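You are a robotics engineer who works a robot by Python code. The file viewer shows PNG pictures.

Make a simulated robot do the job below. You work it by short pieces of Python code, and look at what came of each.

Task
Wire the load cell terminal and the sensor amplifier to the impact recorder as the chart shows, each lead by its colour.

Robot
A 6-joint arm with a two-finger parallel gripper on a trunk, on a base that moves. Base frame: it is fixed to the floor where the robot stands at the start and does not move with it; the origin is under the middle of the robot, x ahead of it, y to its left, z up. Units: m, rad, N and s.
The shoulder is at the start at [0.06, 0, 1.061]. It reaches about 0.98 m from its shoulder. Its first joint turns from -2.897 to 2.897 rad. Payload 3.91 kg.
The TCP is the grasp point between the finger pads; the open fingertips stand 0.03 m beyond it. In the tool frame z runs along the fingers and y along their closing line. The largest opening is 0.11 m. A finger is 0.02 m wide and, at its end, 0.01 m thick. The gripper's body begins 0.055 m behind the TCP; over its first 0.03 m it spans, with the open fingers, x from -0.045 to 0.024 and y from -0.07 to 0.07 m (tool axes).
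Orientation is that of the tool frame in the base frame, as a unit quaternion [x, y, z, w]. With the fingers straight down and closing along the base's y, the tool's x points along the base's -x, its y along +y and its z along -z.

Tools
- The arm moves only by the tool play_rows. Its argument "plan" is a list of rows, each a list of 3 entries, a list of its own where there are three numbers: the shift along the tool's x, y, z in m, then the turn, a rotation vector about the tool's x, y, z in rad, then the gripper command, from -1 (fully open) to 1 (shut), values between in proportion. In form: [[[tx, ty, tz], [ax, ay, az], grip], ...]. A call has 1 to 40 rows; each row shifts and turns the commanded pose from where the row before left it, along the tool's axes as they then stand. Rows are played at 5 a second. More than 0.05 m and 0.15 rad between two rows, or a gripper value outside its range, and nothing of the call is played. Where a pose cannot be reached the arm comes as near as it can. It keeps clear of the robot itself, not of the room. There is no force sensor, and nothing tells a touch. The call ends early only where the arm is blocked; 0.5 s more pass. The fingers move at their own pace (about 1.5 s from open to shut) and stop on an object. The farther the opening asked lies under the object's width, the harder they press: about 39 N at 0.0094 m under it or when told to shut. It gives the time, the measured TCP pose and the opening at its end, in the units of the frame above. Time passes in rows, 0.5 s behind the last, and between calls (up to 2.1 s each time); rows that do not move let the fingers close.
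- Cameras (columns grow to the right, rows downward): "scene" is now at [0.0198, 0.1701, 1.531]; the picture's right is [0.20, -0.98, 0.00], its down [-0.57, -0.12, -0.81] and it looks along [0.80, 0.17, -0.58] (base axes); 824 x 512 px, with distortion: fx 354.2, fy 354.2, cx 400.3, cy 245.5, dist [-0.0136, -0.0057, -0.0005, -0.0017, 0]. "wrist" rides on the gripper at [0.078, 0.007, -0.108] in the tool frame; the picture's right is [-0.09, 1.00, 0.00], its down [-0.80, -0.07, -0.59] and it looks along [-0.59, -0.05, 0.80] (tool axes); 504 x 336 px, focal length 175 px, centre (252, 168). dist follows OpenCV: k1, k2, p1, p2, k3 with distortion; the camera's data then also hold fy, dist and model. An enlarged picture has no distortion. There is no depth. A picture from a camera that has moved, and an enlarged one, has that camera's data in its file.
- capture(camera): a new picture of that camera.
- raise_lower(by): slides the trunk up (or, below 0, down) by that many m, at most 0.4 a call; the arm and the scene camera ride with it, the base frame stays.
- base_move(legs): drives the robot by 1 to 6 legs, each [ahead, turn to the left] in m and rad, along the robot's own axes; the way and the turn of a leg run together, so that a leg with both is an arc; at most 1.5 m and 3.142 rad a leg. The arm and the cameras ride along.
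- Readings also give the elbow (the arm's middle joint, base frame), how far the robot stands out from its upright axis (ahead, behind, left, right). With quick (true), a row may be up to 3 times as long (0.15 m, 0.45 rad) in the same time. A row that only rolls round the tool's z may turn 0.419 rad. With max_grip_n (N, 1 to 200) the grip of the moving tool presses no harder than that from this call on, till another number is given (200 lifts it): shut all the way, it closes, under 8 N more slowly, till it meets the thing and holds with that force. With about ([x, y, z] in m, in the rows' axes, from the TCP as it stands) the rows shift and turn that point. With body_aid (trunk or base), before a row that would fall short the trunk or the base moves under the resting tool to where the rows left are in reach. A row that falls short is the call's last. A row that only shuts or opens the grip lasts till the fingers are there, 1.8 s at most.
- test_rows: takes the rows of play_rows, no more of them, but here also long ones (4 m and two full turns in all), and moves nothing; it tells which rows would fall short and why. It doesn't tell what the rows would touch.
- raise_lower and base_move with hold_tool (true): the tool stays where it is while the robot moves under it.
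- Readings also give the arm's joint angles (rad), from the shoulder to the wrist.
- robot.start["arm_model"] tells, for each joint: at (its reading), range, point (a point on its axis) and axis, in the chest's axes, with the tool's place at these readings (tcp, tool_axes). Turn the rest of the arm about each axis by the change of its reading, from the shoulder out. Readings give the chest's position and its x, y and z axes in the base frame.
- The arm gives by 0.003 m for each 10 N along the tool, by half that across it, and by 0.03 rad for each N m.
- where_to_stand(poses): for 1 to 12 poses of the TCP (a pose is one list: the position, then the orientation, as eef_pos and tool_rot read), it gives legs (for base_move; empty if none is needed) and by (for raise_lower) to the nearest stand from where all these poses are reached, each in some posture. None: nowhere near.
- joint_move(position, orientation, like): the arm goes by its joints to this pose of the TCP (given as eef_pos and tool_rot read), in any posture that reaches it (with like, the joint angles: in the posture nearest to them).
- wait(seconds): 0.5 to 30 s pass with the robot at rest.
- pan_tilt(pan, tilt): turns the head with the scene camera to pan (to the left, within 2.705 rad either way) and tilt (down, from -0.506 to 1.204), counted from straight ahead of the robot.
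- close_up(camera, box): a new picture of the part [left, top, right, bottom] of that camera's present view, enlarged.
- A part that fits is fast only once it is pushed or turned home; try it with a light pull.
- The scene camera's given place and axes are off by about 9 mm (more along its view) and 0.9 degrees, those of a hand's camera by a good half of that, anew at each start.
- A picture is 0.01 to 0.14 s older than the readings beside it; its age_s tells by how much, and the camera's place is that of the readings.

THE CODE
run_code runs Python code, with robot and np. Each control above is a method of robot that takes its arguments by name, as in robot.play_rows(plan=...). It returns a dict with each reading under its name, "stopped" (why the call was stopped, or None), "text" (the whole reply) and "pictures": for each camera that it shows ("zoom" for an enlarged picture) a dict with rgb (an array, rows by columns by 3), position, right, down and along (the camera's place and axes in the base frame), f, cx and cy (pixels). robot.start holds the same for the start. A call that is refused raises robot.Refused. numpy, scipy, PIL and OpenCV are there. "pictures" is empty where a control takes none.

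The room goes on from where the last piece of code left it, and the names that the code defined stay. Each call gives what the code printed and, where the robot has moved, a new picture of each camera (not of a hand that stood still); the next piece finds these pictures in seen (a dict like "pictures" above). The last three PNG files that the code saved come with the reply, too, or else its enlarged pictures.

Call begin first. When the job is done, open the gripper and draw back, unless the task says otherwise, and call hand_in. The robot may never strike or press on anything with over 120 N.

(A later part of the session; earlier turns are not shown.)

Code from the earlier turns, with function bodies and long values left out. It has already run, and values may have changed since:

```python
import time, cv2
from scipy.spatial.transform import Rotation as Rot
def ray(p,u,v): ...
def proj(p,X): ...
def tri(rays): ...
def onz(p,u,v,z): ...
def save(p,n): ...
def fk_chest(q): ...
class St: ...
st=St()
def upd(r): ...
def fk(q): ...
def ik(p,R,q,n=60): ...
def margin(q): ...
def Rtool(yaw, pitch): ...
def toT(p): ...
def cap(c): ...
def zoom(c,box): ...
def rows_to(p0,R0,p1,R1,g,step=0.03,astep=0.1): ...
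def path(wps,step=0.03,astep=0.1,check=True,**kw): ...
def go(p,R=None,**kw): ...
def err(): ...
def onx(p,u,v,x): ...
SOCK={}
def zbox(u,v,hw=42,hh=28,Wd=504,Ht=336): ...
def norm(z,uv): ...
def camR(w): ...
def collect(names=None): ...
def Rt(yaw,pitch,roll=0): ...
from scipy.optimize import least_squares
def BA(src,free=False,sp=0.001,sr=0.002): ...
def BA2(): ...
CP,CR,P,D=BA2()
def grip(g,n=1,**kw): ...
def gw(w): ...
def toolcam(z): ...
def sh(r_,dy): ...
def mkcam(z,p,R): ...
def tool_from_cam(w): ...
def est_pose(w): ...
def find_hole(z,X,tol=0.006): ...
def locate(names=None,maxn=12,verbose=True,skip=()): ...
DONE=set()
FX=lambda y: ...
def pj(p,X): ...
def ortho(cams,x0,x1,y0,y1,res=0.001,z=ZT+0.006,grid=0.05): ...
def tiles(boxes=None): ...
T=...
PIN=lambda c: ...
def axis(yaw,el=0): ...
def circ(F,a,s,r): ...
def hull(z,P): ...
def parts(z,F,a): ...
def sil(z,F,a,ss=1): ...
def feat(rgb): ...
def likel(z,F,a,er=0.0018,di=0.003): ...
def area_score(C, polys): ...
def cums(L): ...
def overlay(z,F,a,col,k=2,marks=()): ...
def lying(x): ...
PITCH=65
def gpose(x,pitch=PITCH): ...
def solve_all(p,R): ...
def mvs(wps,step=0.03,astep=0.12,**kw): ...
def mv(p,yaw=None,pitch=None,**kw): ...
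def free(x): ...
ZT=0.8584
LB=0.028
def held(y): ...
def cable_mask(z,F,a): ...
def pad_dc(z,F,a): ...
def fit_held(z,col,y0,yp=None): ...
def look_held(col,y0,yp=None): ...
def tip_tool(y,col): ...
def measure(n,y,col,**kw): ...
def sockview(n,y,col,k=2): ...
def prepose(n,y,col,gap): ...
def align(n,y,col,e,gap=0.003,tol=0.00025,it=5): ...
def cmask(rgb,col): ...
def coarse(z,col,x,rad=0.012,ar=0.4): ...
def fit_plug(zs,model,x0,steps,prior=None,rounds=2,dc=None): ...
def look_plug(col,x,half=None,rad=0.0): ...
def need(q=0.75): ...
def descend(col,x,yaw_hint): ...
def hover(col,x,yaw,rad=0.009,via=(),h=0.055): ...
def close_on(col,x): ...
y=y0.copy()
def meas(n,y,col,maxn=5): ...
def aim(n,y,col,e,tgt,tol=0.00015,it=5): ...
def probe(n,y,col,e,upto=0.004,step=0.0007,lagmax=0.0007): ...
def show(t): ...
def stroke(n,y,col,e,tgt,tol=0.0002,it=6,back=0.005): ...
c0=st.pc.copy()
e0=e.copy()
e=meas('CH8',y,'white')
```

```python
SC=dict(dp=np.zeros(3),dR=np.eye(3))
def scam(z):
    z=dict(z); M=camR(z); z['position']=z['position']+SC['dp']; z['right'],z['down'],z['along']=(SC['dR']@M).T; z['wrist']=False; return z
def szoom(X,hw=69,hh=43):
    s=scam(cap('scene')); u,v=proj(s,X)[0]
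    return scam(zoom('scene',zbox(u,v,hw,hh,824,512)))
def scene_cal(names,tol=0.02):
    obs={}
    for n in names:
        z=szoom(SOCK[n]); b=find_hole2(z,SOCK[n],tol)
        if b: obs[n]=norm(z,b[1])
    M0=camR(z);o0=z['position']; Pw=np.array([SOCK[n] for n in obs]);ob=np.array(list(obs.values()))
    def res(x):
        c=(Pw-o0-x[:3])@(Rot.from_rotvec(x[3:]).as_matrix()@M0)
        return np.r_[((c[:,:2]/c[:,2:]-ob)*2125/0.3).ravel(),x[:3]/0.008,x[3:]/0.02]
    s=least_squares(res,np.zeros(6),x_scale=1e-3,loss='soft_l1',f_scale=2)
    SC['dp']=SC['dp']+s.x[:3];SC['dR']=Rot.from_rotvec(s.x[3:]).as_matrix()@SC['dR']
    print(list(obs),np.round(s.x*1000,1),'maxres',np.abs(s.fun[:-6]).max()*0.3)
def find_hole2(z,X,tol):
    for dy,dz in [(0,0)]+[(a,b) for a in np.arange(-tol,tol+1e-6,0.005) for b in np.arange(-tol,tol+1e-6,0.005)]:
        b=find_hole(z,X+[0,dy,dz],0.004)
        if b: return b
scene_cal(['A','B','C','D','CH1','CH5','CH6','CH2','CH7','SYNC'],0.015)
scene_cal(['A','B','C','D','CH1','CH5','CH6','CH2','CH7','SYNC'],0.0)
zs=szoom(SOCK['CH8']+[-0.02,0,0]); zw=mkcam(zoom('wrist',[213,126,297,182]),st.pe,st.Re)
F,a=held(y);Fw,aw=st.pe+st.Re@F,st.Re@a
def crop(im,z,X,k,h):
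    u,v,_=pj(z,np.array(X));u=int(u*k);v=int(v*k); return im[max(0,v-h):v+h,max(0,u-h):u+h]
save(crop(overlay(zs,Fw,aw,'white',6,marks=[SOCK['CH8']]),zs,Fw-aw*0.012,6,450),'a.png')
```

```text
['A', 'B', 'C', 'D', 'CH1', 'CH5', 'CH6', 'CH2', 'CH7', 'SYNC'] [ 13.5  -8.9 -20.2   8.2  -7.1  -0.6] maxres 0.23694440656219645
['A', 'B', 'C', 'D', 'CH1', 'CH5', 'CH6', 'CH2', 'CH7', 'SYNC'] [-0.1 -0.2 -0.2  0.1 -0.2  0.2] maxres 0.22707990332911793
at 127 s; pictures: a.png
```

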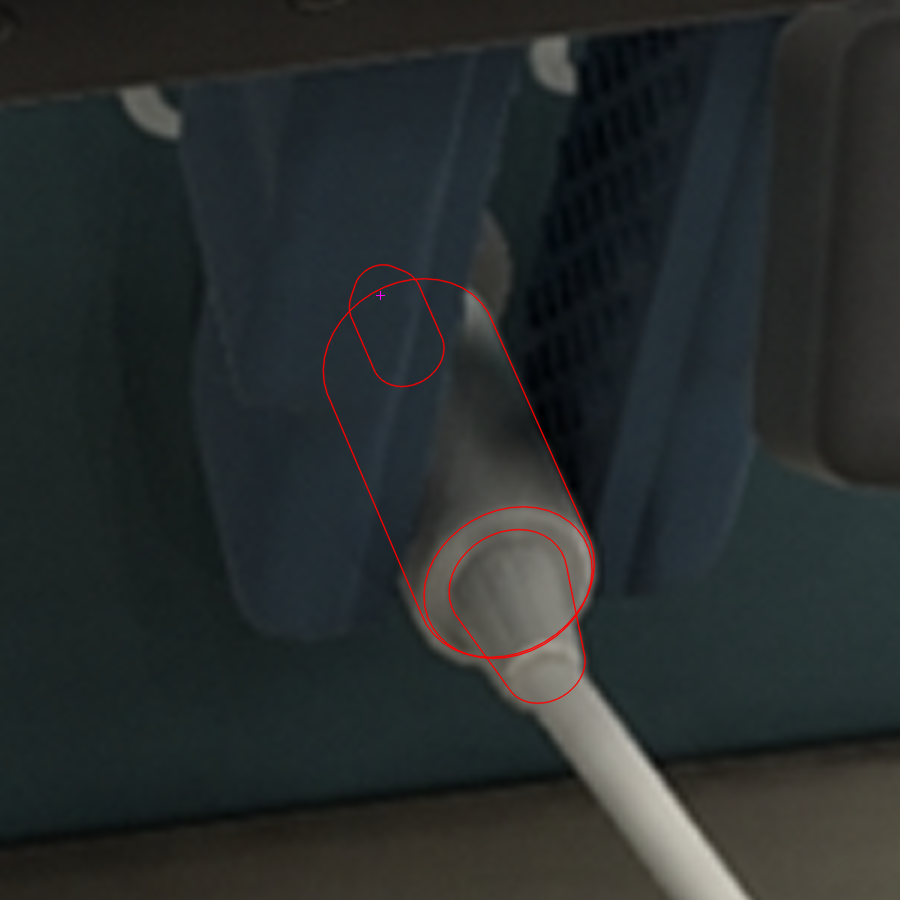

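```python
def gray(z): return cv2.cvtColor(z['rgb'],cv2.COLOR_RGB2GRAY).astype(np.float32)
def track(z0,z1,X0,h,Xg=None):
    u,v,_=pj(z0,X0); t=cv2.getRectSubPix(gray(z0),(2*h+1,2*h+1),(float(u-.5),float(v-.5)))
    u1,v1,_=pj(z1,X0 if Xg is None else Xg); R_=h+28
    g=cv2.getRectSubPix(gray(z1),(2*R_+1,2*R_+1),(float(u1-.5),float(v1-.5)))
    m=cv2.matchTemplate(g,t,cv2.TM_CCOEFF_NORMED); j,i=np.unravel_index(m.argmax(),m.shape)
    def sub(a,b,c): return 0.5*(a-c)/(a-2*b+c)
    di=sub(*m[j,i-1:i+2]) if 0<i<m.shape[1]-1 else 0; dj=sub(*m[j-1:j+2,i]) if 0<j<m.shape[0]-1 else 0
    return ray(z1,u1+i+di-28,v1+j+dj-28),m.max()
zs0,zw0=zs,zw; X0=Fw-aw*(LB+0.002); e00=e.copy()
ims=[]
def stepin(d,dz=0,dy=0):
    global e,zs,zw
    mv(st.pc+[d,dy,dz],step=0.0015); e=meas('CH8',y,'white')
    zs=szoom(SOCK['CH8']+[-0.02,0,0]); zw=mkcam(zoom('wrist',[213,126,297,182]),st.pe,st.Re)
    r1,m1=track(zs0,zs,X0,14); r2,m2=track(zw0,zw,X0,40)
    X,res=tri([r1,r2])
    print('hand e',np.round(e*1000,2),'lag',round(((st.pc-c0)-(e-e0))[0]*1000,2),'hand moved',np.round((e-e00)*1000,2),'plug rear moved',np.round((X-X0)*1000,2),np.round([m1,m2,res[0]*1000],2))
    F,a=held(y); ims.append(overlay(zw,st.pe+st.Re@F,st.Re@a,'white',2)[40:600,330:630])
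stepin(0.0015);stepin(0.0015)
save(np.hstack(ims),'a.png')
```

```text
hand e [1.76 0.04 0.33] lag 1.91 hand moved [ 0.66  0.02 -0.01] plug rear moved [ 0.8  0.  -0.1] [0.97 0.99 0.02]
hand e [2.8  0.05 0.36] lag 2.37 hand moved [1.7  0.03 0.02] plug rear moved [ 1.99 -0.01 -0.1 ] [0.98 1.   0.01]
at 128 s; pictures: scene, wrist, a.png
```

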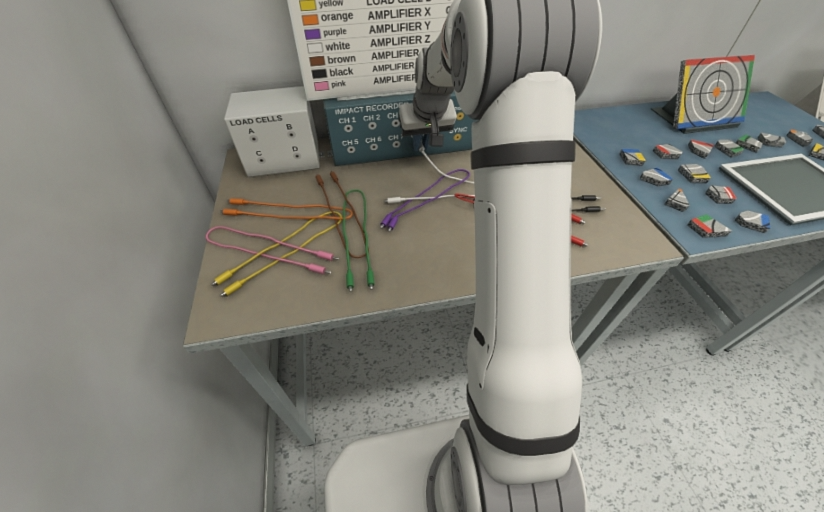

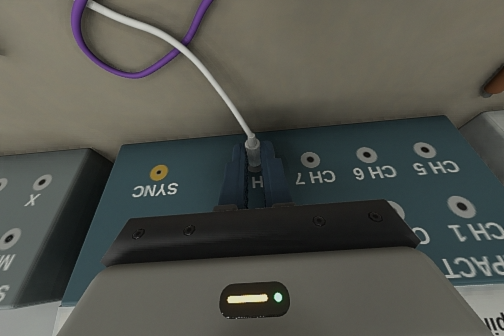

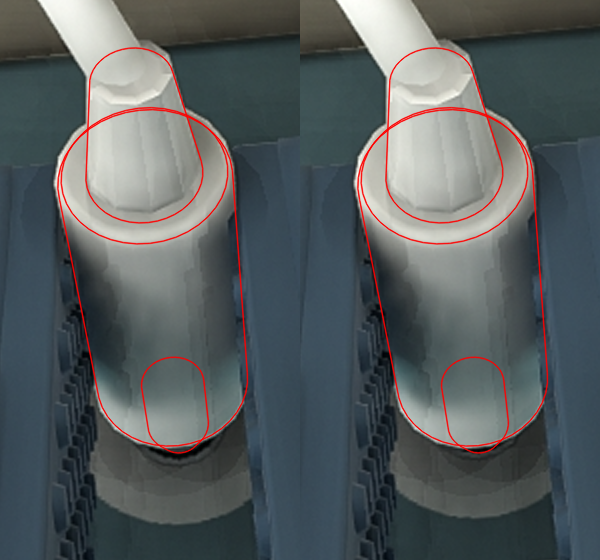

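```python
ims=[]
for i in range(6):
    ep=e.copy(); stepin(0.0015)
    if ((st.pc-c0)-(e-e0))[0]>0.005: break
save(np.hstack(ims),'a.png')
```

```text
hand e [3.44 0.06 0.36] lag 3.23 hand moved [2.34 0.03 0.02] plug rear moved [2.3  0.02 0.2 ] [0.97 0.99 0.03]
hand e [4.18 0.03 0.39] lag 3.99 hand moved [3.08 0.01 0.04] plug rear moved [ 2.78 -0.02  0.59] [0.98 0.99 0.06]
hand e [4.89 0.06 0.38] lag 4.78 hand moved [3.79 0.04 0.03] plug rear moved [3.71 0.05 0.45] [0.98 1.   0.  ]
hand e [7.44 0.06 0.4 ] lag 3.73 hand moved [6.34 0.04 0.05] plug rear moved [5.24 0.21 0.87] [0.99 0.89 0.3 ]
hand e [8.88 0.04 0.39] lag 3.79 hand moved [7.78 0.02 0.05] plug rear moved [4.97 0.37 1.53] [0.97 0.72 0.76]
hand e [8.89 0.04 0.39] lag 5.28 hand moved [7.79 0.02 0.04] plug rear moved [4.85 0.38 1.64] [0.97 0.71 0.77]
at 132 s; pictures: scene, wrist, a.png
```

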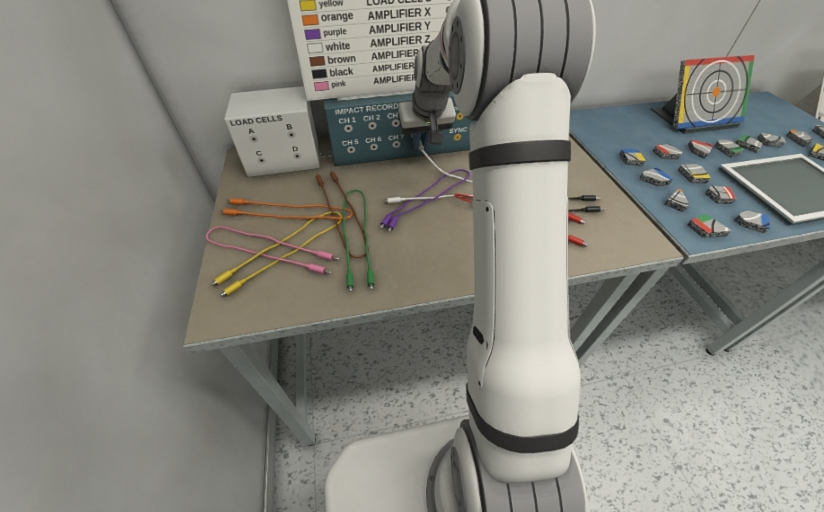

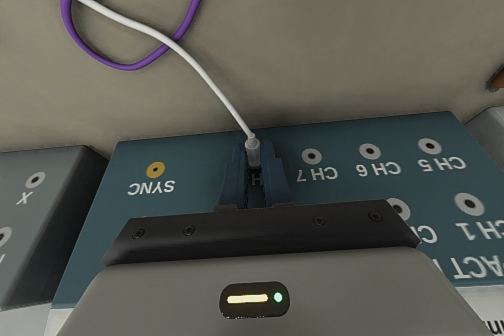

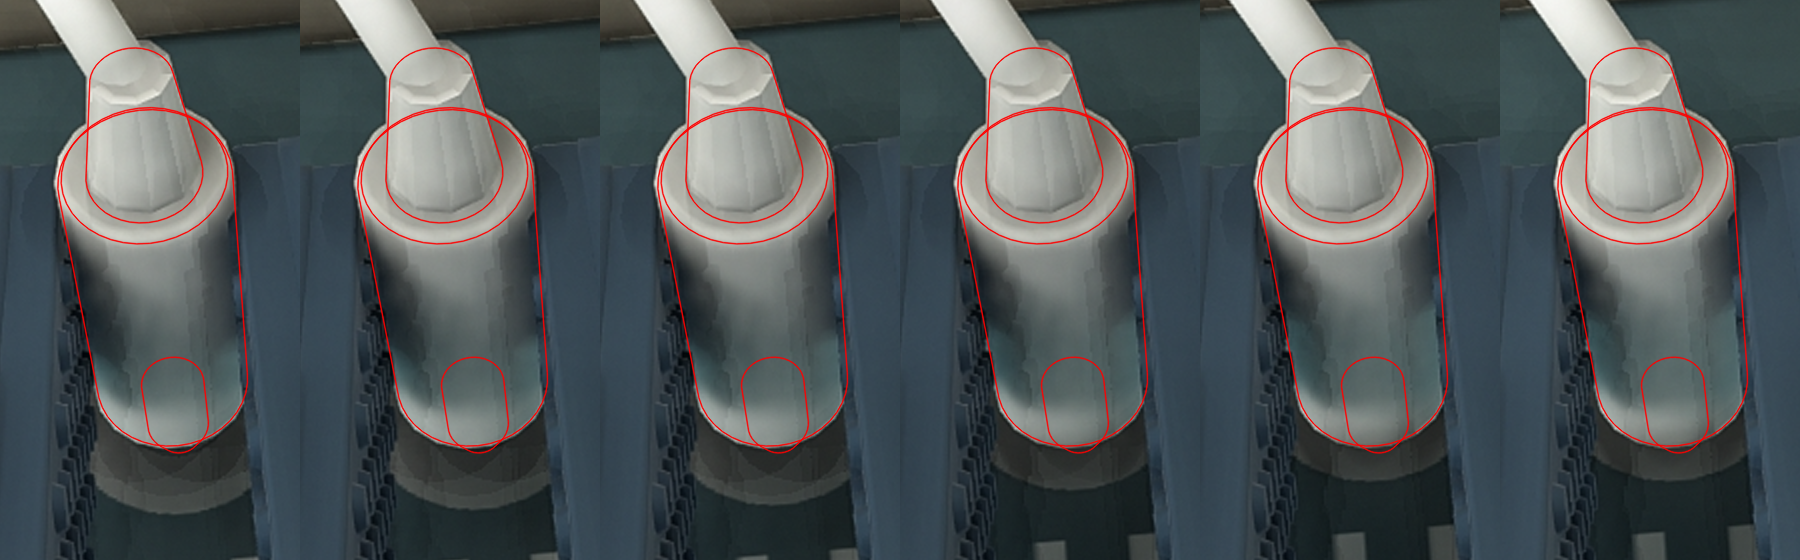

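```python
cn=st.pc-[0.0053,0,-0.0006]
mv(cn-[0.0015,0,0],step=0.002); e=meas('CH8',y,'white'); print('pull',e*1000)
mv(cn+[0.003,0,0],step=0.002); e=meas('CH8',y,'white'); print('push',e*1000)
mv(cn,step=0.002); e=meas('CH8',y,'white'); print('neutral',e*1000)
grip(gw(0.026)); 
DONE.add('CH8')
mvs([(st.pc+[-0.012,0,0.025],),(st.pc+[-0.04,0,0.05],)],step=0.012)
p,R,wc=locate()
u,v=proj(wc,SOCK['CH8']-[0.014,0,0])[0]; z=mkcam(zoom('wrist',zbox(u,v)),p,R)
save(overlay(z,SOCK['CH8'],np.array([1.,0,0]),'white',2),'a.png')
zs=szoom(SOCK['CH8']+[-0.02,0,0]); save(zs,'b.png')
```

```text
pull [8.8748 0.0642 0.4459]
push [8.8676 0.0522 0.4202]
neutral [8.8784 0.06   0.4297]
locate ['CH4', 'CH3', 'CH7', 'TRIG', 'CH2', 'SYNC', 'CH6', 'CH1', 'CH5', 'MIC', 'X', 'GATE'] corr [ 0.4 -0.1 -0.3  0.3  0.5 -0.7] maxres px 0.15
at 137 s; pictures: scene, wrist, a.png, b.png
```

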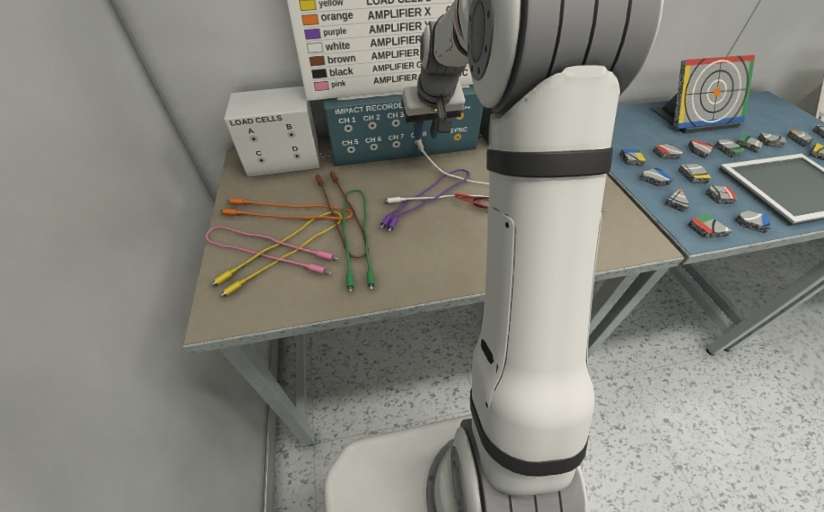

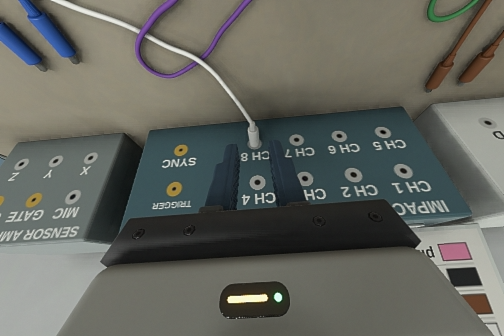

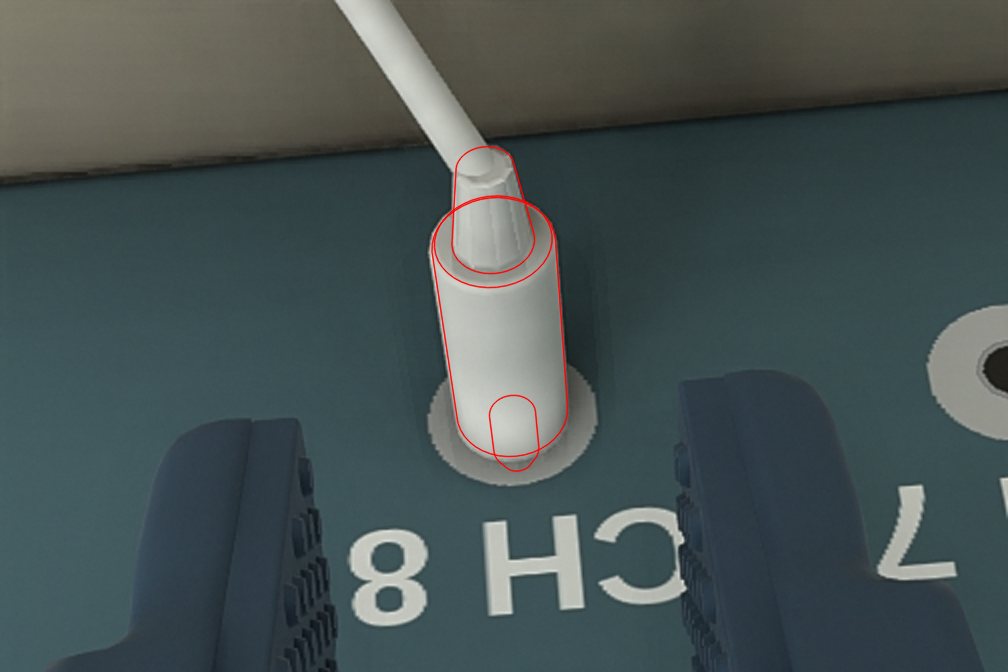

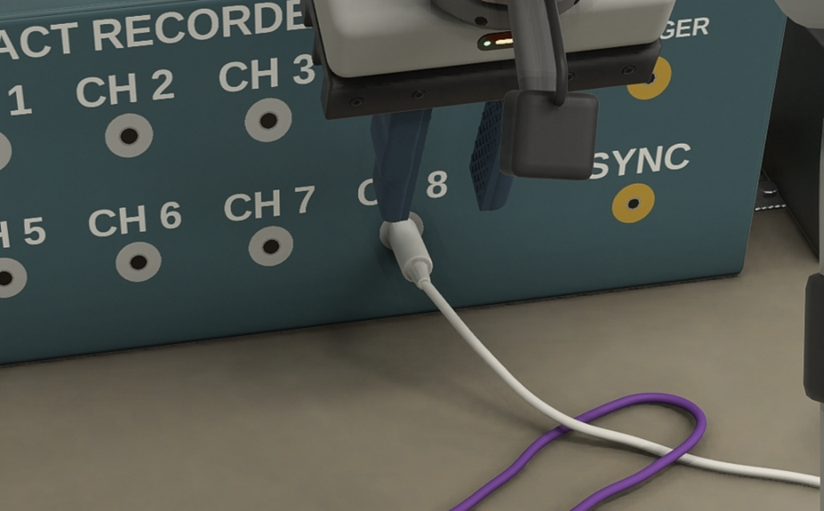

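```python
def tiles(boxes=None):
    w=cap('wrist');p,R=est_pose(w)
    boxes=boxes or [[a,b,a+180,b+120] for a in(0,162,324) for b in(0,105)]
    return [mkcam(zoom('wrist',b),p,R) for b in boxes]
def fmask(c,u,v):
    uu=(u-c['cx'])/c['f']*174.6+252;vv=(v-c['cy'])/c['f']*174.6+168
    return (vv<(216-(uu-100)*0.058))&~((vv>137)&(np.abs(uu-254)<22+(vv-137)*0.3)) 
def ortho(cams,x0,x1,y0,y1,res=0.001,z=None,grid=0.05):
    z=ZT+0.005 if z is None else z
    xs=np.arange(x1,x0,-res)-res/2;ys=np.arange(y1,y0,-res)-res/2
    X=np.stack(list(np.meshgrid(xs,ys,indexing='ij'))+[np.full((len(xs),len(ys)),z)],-1)
    out=np.zeros(X.shape[:2]+(3,),np.uint8);best=np.zeros(X.shape[:2])
    for c in cams:
        u,v,d=pj(c,X);H,Wd=c['rgb'].shape[:2]
        ok=(d>0.02)&(u>1)&(u<Wd-1)&(v>1)&(v<H-1)
        if c.get('wrist',True): ok&=fmask(c,u,v)
        dist=np.linalg.norm(X-c['position'],axis=-1)
        sc=np.where(ok,1/dist,0)
        im=cv2.remap(c['rgb'],(u-.5).astype(np.float32),(v-.5).astype(np.float32),cv2.INTER_LINEAR)
        m=sc>best;out[m]=im[m];best[m]=sc[m]
    if grid:
        for x in np.arange(np.ceil(x0/grid),np.floor(x1/grid)+1)*grid:
            r_=int((x1-x)/res); cv2.putText(out,f'{x:.2f}',(2,r_+4),0,0.4,(255,255,0),1)
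            for y in np.arange(np.ceil(y0/grid),np.floor(y1/grid)+1)*grid:
                cv2.drawMarker(out,(int((y1-y)/res),r_),(0,255,255),cv2.MARKER_CROSS,5,1)
        for y in np.arange(np.ceil(y0/grid),np.floor(y1/grid)+1)*grid:
            cv2.putText(out,f'{y:.2f}',(int((y1-y)/res)-14,out.shape[0]-4),0,0.4,(255,255,0),1)
    return out
def survey(ys=(-0.25,0.12),name='m.png'):
    global T
    st.g=1;T=[]
    ys=sorted(ys,key=lambda y:abs(y-st.pc[1]))
    mv([min(st.pc[0],0.78),st.pc[1],max(st.pc[2],1.03)])
    for y_ in ys:
        mv([0.70,y_,1.12],0,92); T+=tiles()
    im=ortho(T,0.46,0.93,-0.54,0.42,0.0007); save(im,name)
survey()
```

```text
at 143 s; pictures: scene, wrist, m.png
```

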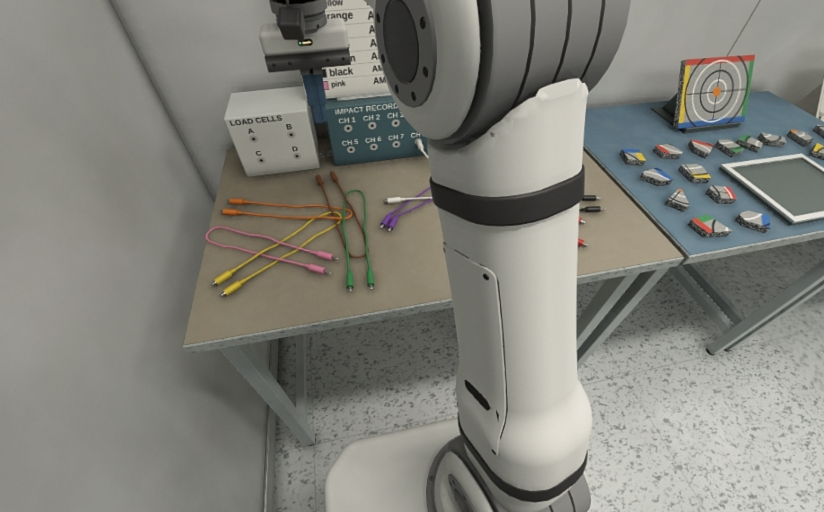

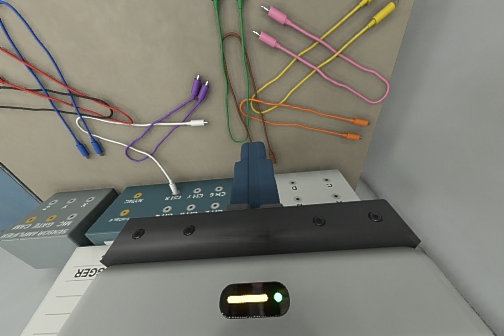

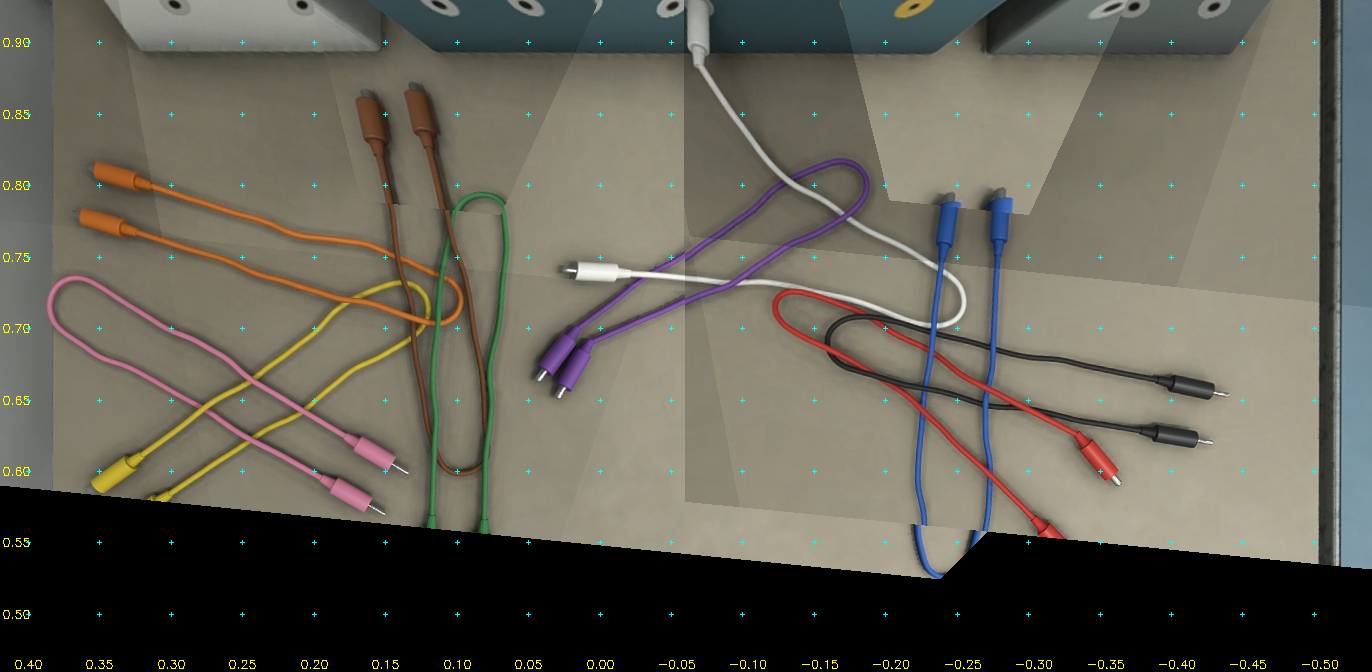

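```python
def local(c,h=0.07,res=0.0002,name='a.png',marks=()):
    w=cap('wrist');p,R=est_pose(w);wc=mkcam(w,p,R); st.pe,st.Re=p,R
    P=np.array([[c[0]+a,c[1]+b,ZT] for a in(-h,h) for b in(-h,h)]);u,v,d=pj(wc,P)
    u0,v0=proj(wc,[c[0],c[1],ZT])[0]
    hw=int(min(250,max(np.abs(u-u0).max()*0.8,np.abs(v-v0).max()*1.0,42))/3)*3
    z=mkcam(zoom('wrist',zbox(u0,v0,hw,hw*2//3)),p,R); z['wrist']=False; wc['wrist']=False
    a=ortho([z],c[0]-h,c[0]+h,c[1]-h,c[1]+h,res,grid=0.02);b=ortho([wc],c[0]-h,c[0]+h,c[1]-h,c[1]+h,res,grid=0.02)
    m=a.sum(-1)==0;a[m]=b[m]
    for X in marks: cv2.circle(a,(int((c[1]+h-X[1])/res),int((c[0]+h-X[0])/res)),5,(255,0,255),1)
    save(a,name)
st.g=gw(0.016)
mvs([([0.708,-0.035,1.02],60,90),([0.708,-0.035,0.95],111,90)])
local([0.70,-0.02],marks=[(0.708,-0.035)])
```

```text
at 147 s; pictures: scene, wrist, a.png
```

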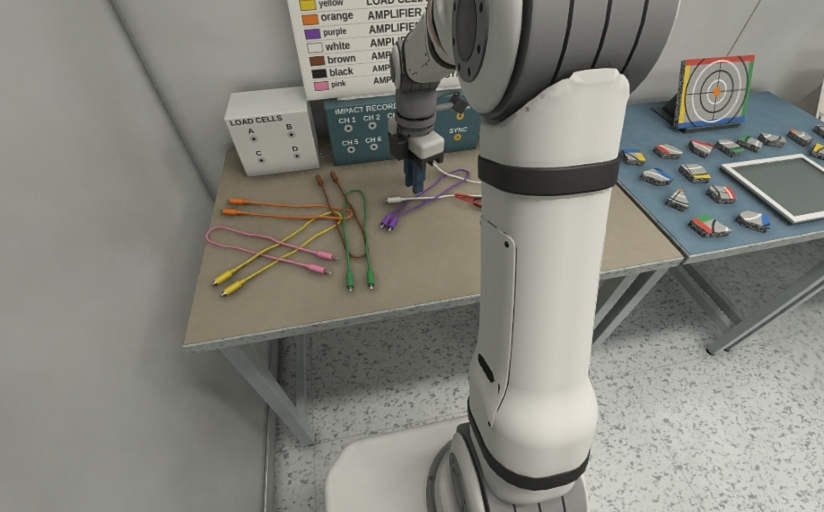

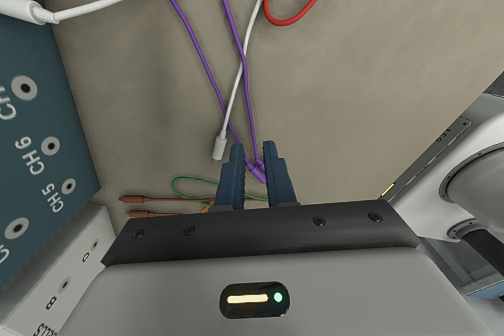

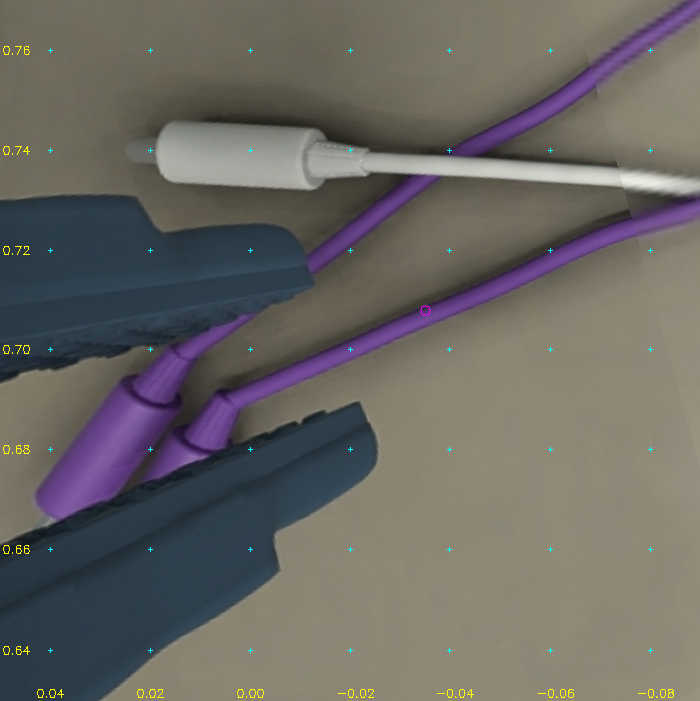

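```python
b=st.pe-st.pc
mvs([(np.array([0.7063,-0.035,0.90])-b,112),(np.array([0.7063,-0.035,0.8908])-b,)],step=0.015)
grip(1); print(*err())
mvs([(st.pc+[0,0,0.015],),(np.array([0.655,-0.06,0.906]),130),(np.array([0.655,-0.06,0.894]),130)],step=0.012)
grip(gw(0.02))
mv(st.pc+[0,0,0.07],step=0.02)
upd(robot.wait(seconds=1))
local([0.67,-0.02],h=0.1,res=0.0003)
```

```text
p [ 0.7077 -0.0354  0.8895] dp(mm) [ 0.2  0.1 -2.2] dR(mrad) [-3.   5.6  1.6] w 0.0026 q [ 0.021  0.4    0.     1.843 -0.003  0.902 -1.974] cz 0.9425
at 154 s; pictures: scene, wrist, a.png
```

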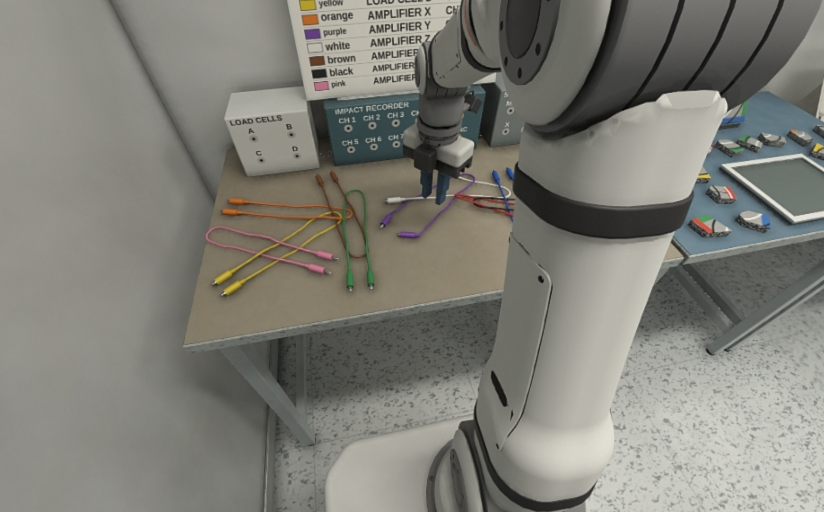

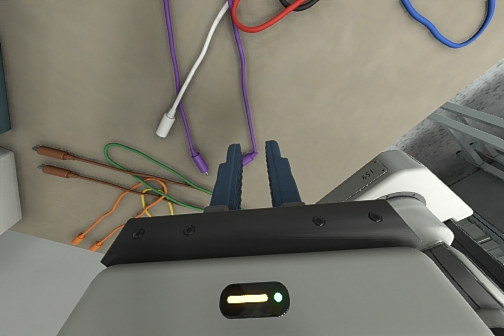

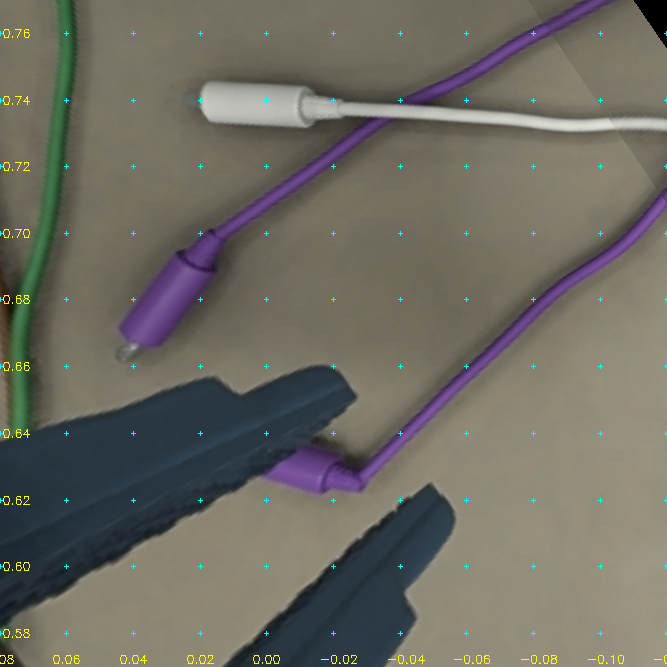

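```python
HB=[213,126,297,182]
def close_on(col,x):
    F,a=lying(x); Rl=st.Re@Rtool(0,PITCH).T; h=Rl.T@(F-st.pe); c=Rtool(0,PITCH)@CP
    zt=0.5*h[2]+0.5*-0.0273; h=c+(h-c)*(zt-c[2])/(h[2]-c[2])
    dyaw=np.degrees(np.arctan2(*(Rl.T@a)[[1,0]]))
    print('before closing',np.round(h*1000,2),'dyaw',round(dyaw,1))
    grip(1)
    st.y=np.array([h[0],0.00065,h[2],0,0]); st.col=col
    st.zg=toolcam(zoom('wrist',HB)); print('w',st.w)
    yf,q=fit_held(st.zg,col,st.y); print('held fit',np.round(yf[:3]*1000,2),np.round(np.degrees(yf[3:]),1),round(q,2))
    return overlay(st.zg,*held(st.y),col,1)
def slip():
    z=toolcam(zoom('wrist',HB)); st.zh=z; F,a=held(st.y); X=F-a*(LB+0.002)
    r_,m=track(st.zg,z,X,36); d=np.cross(X-r_[0],r_[1]); 
    u,v,dd=pj(z,X); u2,v2,_=pj(z,r_[0]+r_[1]*np.linalg.norm(X-r_[0]))
    return np.array([u2-u,v2-v])*dd/z['f']*1000,m
def pick(col,xy,yaw,via=(),rad=0.009,open_=0.03):
    st.g=gw(open_)
    x,im0=hover(col,xy,yaw,rad=rad,via=via)
    x,im=descend(col,x,yaw); save(np.hstack([im0,im]),'d.png'); need()
    i2=close_on(col,x)
    save(np.vstack([np.hstack([im0,im[:,:504]]),np.hstack([im[:,504:],i2])]),'d.png')
    if not 0.009<st.w<0.0125: raise RuntimeError('odd grip width')
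def bring(n,via,gap=0.012,step=0.02):
    pp,pit=prepose(n,st.y,st.col,gap)
    mvs(list(via)+[(pp+[-0.02,0,0.004],0,pit),(pp,)],step=step)
    st.e=meas(n,st.y,st.col,maxn=7); s,m=slip()
    print('at',n,'e',np.round(st.e*1000,2),'slip',np.round(s,2),round(m,2),'w',st.w)
    save(sockview(n,st.y,st.col,2),'s.png')
pick('purple',(0.631,-0.005),78,via=[([0.64,-0.03,0.97],100,75)],rad=0.015)
```

```text
purple fit [ 0.6315 -0.0062] 73.5 q 0.88 tool z 0.9448 bias [-1.3 -0.2 -1.9]
purple fit [ 0.6325 -0.0054] 73.5 q 0.9 tool z 0.9098 bias [0.  0.2 0.2]
purple fit [ 0.6323 -0.0078] 73.6 q 0.9 tool z 0.8912 bias [-0.2 -1.4 -0.7]
before closing [ 24.68   0.14 -27.06] dyaw -0.1
w 0.0105
held fit [ 24.75   0.74 -26.67] [0.7 0.2] 0.92
at 159 s; pictures: scene, wrist, d.png
```

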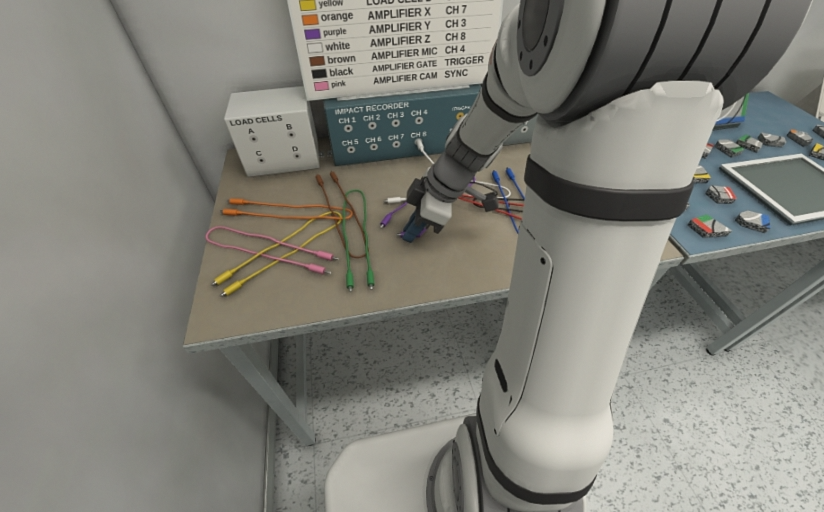

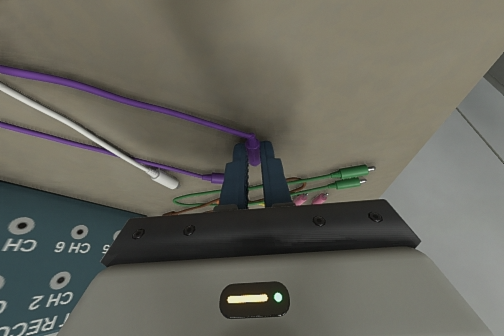

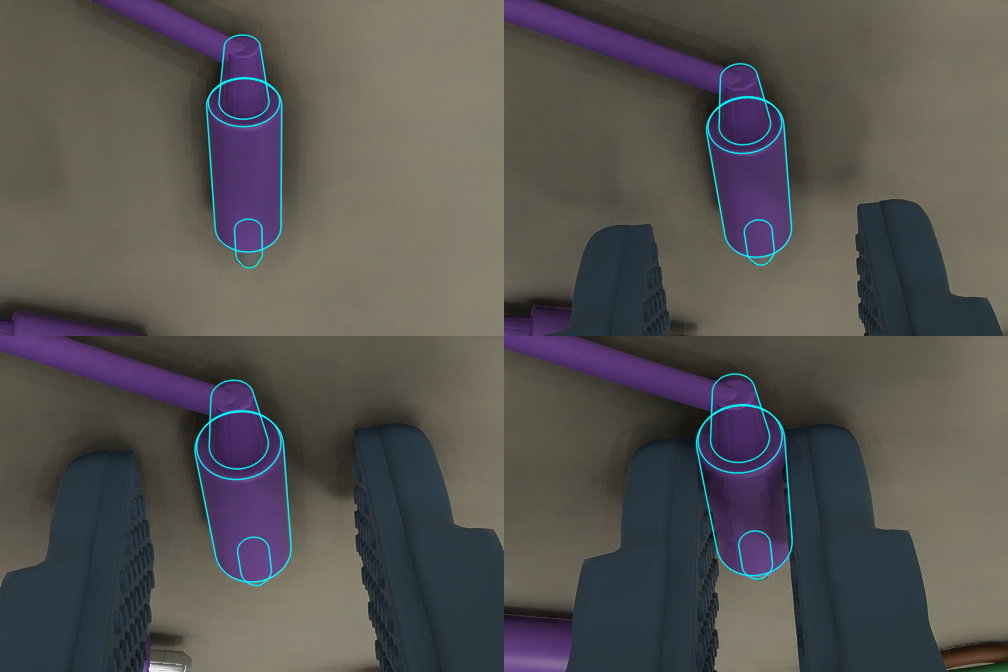

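```python
bring('Y',[(st.pc+[0,0,0.07],),([0.68,-0.14,0.99],35),([0.77,-0.32,0.96],0)])
```

```text
at Y e [-11.14  -0.18  -1.01] slip [-3.51  2.01] 0.6 w 0.0105
at 165 s; pictures: scene, wrist, s.png
```

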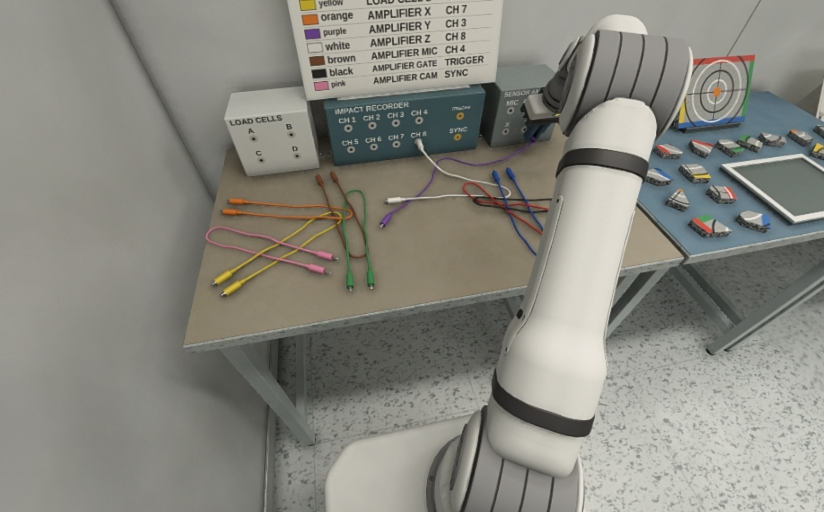

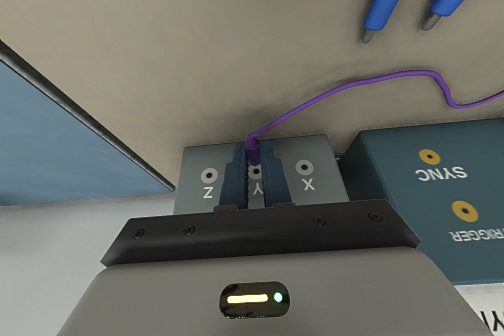

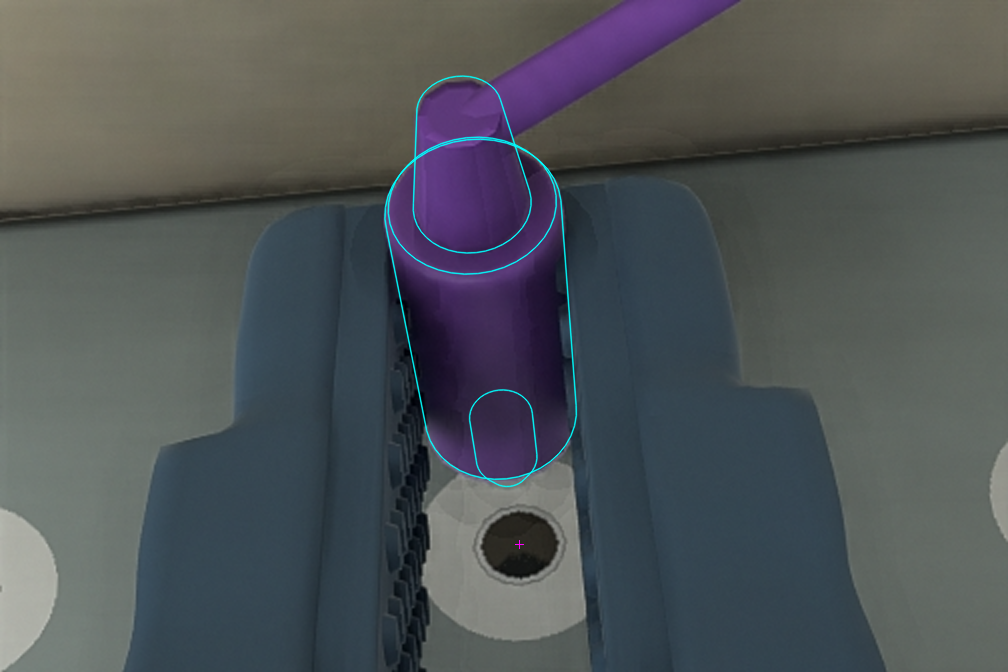

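```python
def bring(n,via,gap=0.012,step=0.02):
    pp,pit=prepose(n,st.y,st.col,gap)
    mvs(list(via)+[(pp+[-0.02,0,0.004],0,pit),(pp,)],step=step)
    st.e=meas(n,st.y,st.col,maxn=7)
    z=toolcam(zoom('wrist',HB)); yf,q=fit_held(z,st.col,st.y); st.yf=yf
    print('at',n,'e',np.round(st.e*1000,2),'held fit',np.round(yf[:3]*1000,2),np.round(np.degrees(yf[3:]),1),round(q,2),'w',st.w)
    save(sockview(n,st.y,st.col,2),'s.png')
def slip():
    z=toolcam(zoom('wrist',HB)); st.zh=z; F,a=held(st.y); X=F-a*(LB+0.001)
    r_,m=track(st.zg,z,X,44)
    u,v,dd=pj(z,X); u2,v2,_=pj(z,r_[0]+r_[1]*np.linalg.norm(X-r_[0]))
    return np.array([u2-u,v2-v])*dd/z['f']*1000,m
def insert(n,zt=0.0001,tol=0.0004,lagmax=0.0062,yt=0.0):
    y,col=st.y,st.col; L=PIN(col)
    e=stroke(n,y,col,st.e,[-0.002,yt,zt],tol=tol,it=8)
    st.zg=toolcam(zoom('wrist',HB))
    st.c0=st.pc.copy();st.e0=e.copy();st.ims=[]; st.e=e
    return push(n,0.0035,lagmax)
def push(n,d=0.002,lagmax=0.0062,smax=0.7):
    y,col=st.y,st.col; L=PIN(col); e=st.e
    for i in range(16):
        mv(st.pc+[d,0,0],step=0.002); ep=e; e=meas(n,y,col); st.e=e; s,m=slip()
        lag=((st.pc-st.c0)-(e-st.e0))[0]
        print('   e',np.round(e*1000,2),'lag',round(lag*1000,2),'slip',np.round(s,2),round(m,2))
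        st.ims.append(overlay(st.zh,*held(y),col,1)[10:330,170:330]); save(np.hstack(st.ims[-10:]),'s.png')
        d=0.002
        if np.hypot(*s)>smax: print('SLIP'); return False
        if e[0]>L-0.0012 and e[0]-ep[0]<0.0002 and lag>0.003: return True
        if lag>lagmax: print('LAG'); return e[0]>L-0.0012 and e[0]-ep[0]<0.0002
    return False
def finish(n,up=(-0.04,0,0.05)):
    y,col=st.y,st.col; eh=st.e.copy()
    cn=st.c0+(eh-st.e0)
    mv(cn-[0.0015,0,0],step=0.002); e=meas(n,y,col); print('pull moved',np.round((e-eh)*1000,2))
    if abs(e[0]-eh[0])>0.0004: raise RuntimeError('came loose on light pull')
    mvs([(cn+[0.002,0,0],),(cn,)],step=0.002)
    grip(gw(0.026)); DONE.add(n)
    mvs([(st.pc+[-0.010,0,0.022],),(st.pc+np.array(up),)],step=0.012)
    check(n,col)
def check(n,col,name='c.png'):
    p,R,wc=locate(verbose=False,maxn=8)
    u,v=proj(wc,SOCK[n]-[0.014,0,0])[0]; z=mkcam(zoom('wrist',zbox(u,v)),p,R)
    mod=lambda x:(SOCK[n]+[x[0],0,0],axis(x[2],x[1]))
    x,q=fit_plug([z],mod,[0,0,0],[0.0007,0.01,0.01],rounds=2)
    print(n,col,'seated fit: gap mm',round(-x[0]*1000,2),'tilt',np.round(np.degrees(x[1:]),1),'q',round(q,2))
    save(overlay(z,SOCK[n],np.array([1.,0,0]),col,1),name)
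ok=insert('Y'); print(ok)
```

```text
stroke [-2.01  0.09  1.47]
   stroke [-2.23  1.04 -0.68]
   stroke [-2.05 -0.07 -0.19]
   e [-0.02 -0.03  0.34] lag 1.47 slip [-0.1  -0.94] 0.92
SLIP
False
at 169 s; pictures: scene, wrist, s.png
```

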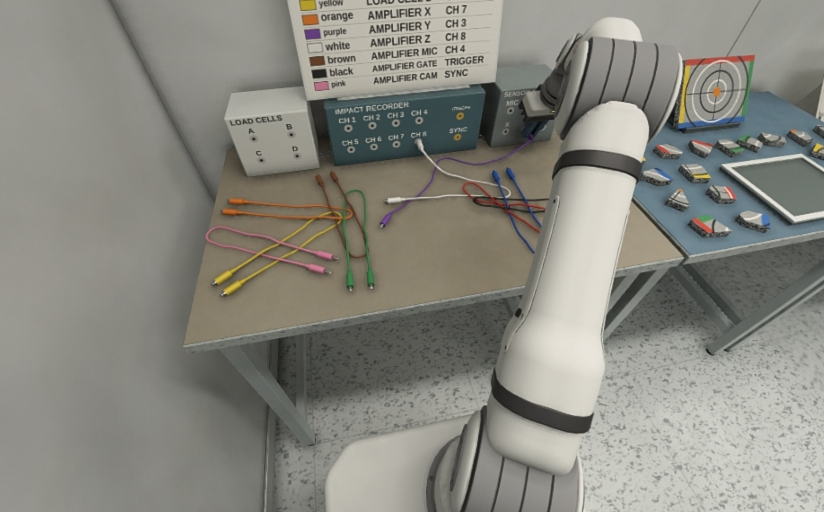

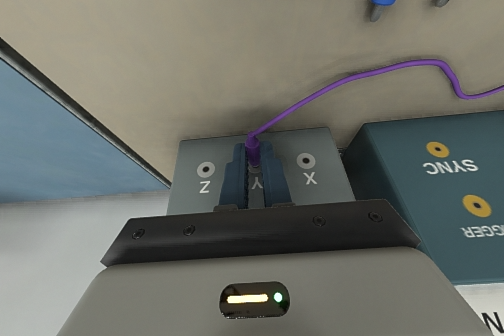

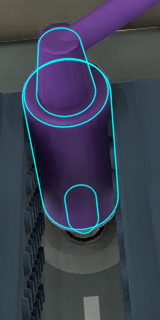

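```python
yf,q=fit_held(st.zh,'purple',st.y); print(np.round(yf[:3]*1000,2),np.round(np.degrees(yf[3:]),1),q)
yg,q=fit_held(st.zg,'purple',st.y); print(np.round(yg[:3]*1000,2),np.round(np.degrees(yg[3:]),1),q)
print(Rot.from_matrix(st.Re@Rtool(0,PITCH).T).as_rotvec()*57.3)
save(np.hstack([overlay(st.zg,*held(st.y),'purple',3)[60:860,500:950],overlay(st.zh,*held(st.y),'purple',3)[60:860,500:950],overlay(st.zh,*held(yf),'purple',3)[60:860,500:950]]),'a.png')
```

```text
[ 24.4    0.65 -26.62] [ 1.2 -0. ] 0.915446738437986
[ 24.8    0.64 -27.12] [-0.8  0. ] 0.915703360569744
[0.1283 0.1915 0.2257]
at 169 s; pictures: a.png
```

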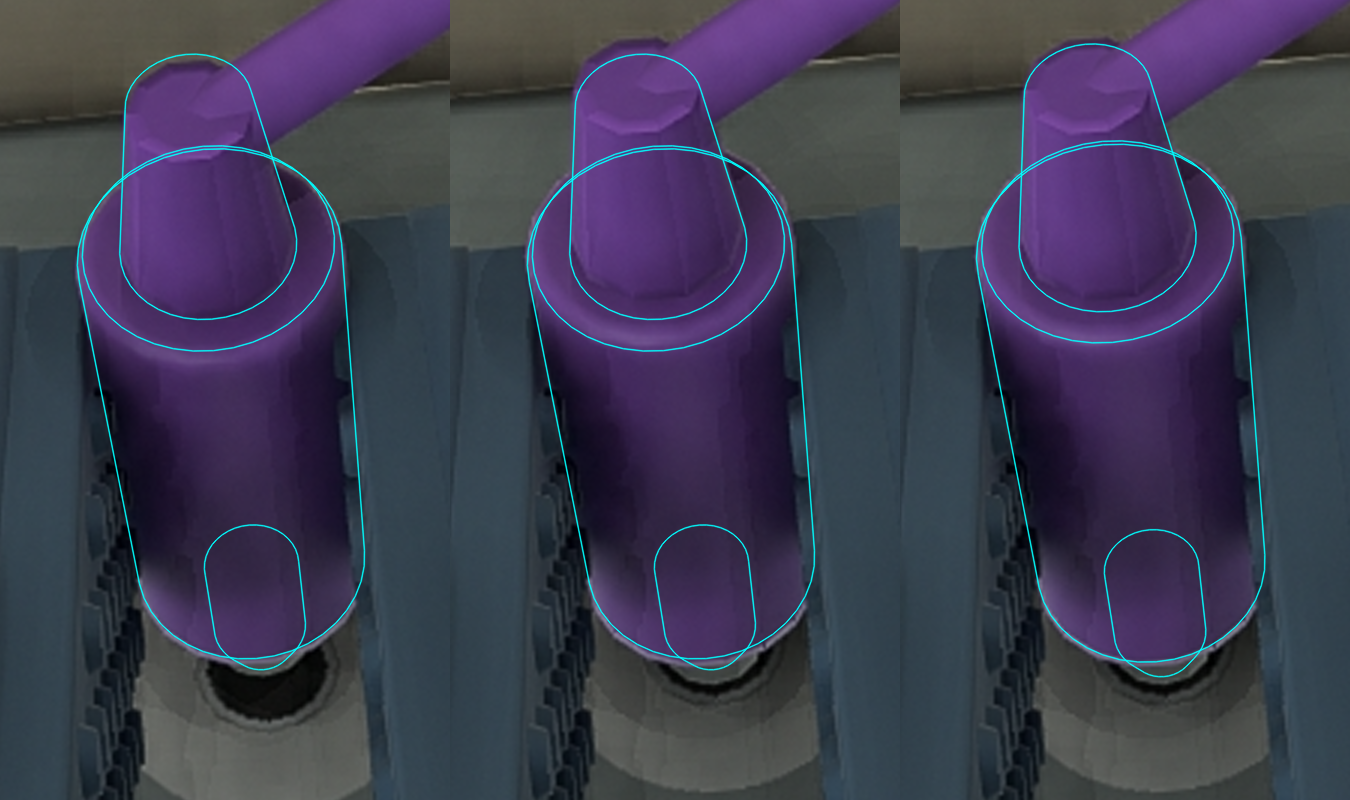

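```python
st.zg=st.zh
mv(st.pc+[0,0,0.0005])
ok=push('Y'); print(ok)
```

```text
e [ 0.82 -0.02  0.42] lag 2.63 slip [-0. -0.] 0.99
   e [2.15 0.01 0.41] lag 3.3 slip [-0.  0.] 0.99
   e [3.08 0.02 0.43] lag 4.36 slip [-0.    0.01] 0.99
   e [ 3.84 -0.01  0.45] lag 5.61 slip [-0.    0.01] 0.99
   e [7.71 0.03 0.56] lag 3.74 slip [-0.01  0.01] 0.98
   e [7.78 0.01 0.52] lag 5.67 slip [-0.01  0.01] 0.98
   e [7.89 0.01 0.75] lag 7.56 slip [0.05 0.22] 0.96
True
at 174 s; pictures: scene, wrist, s.png
```

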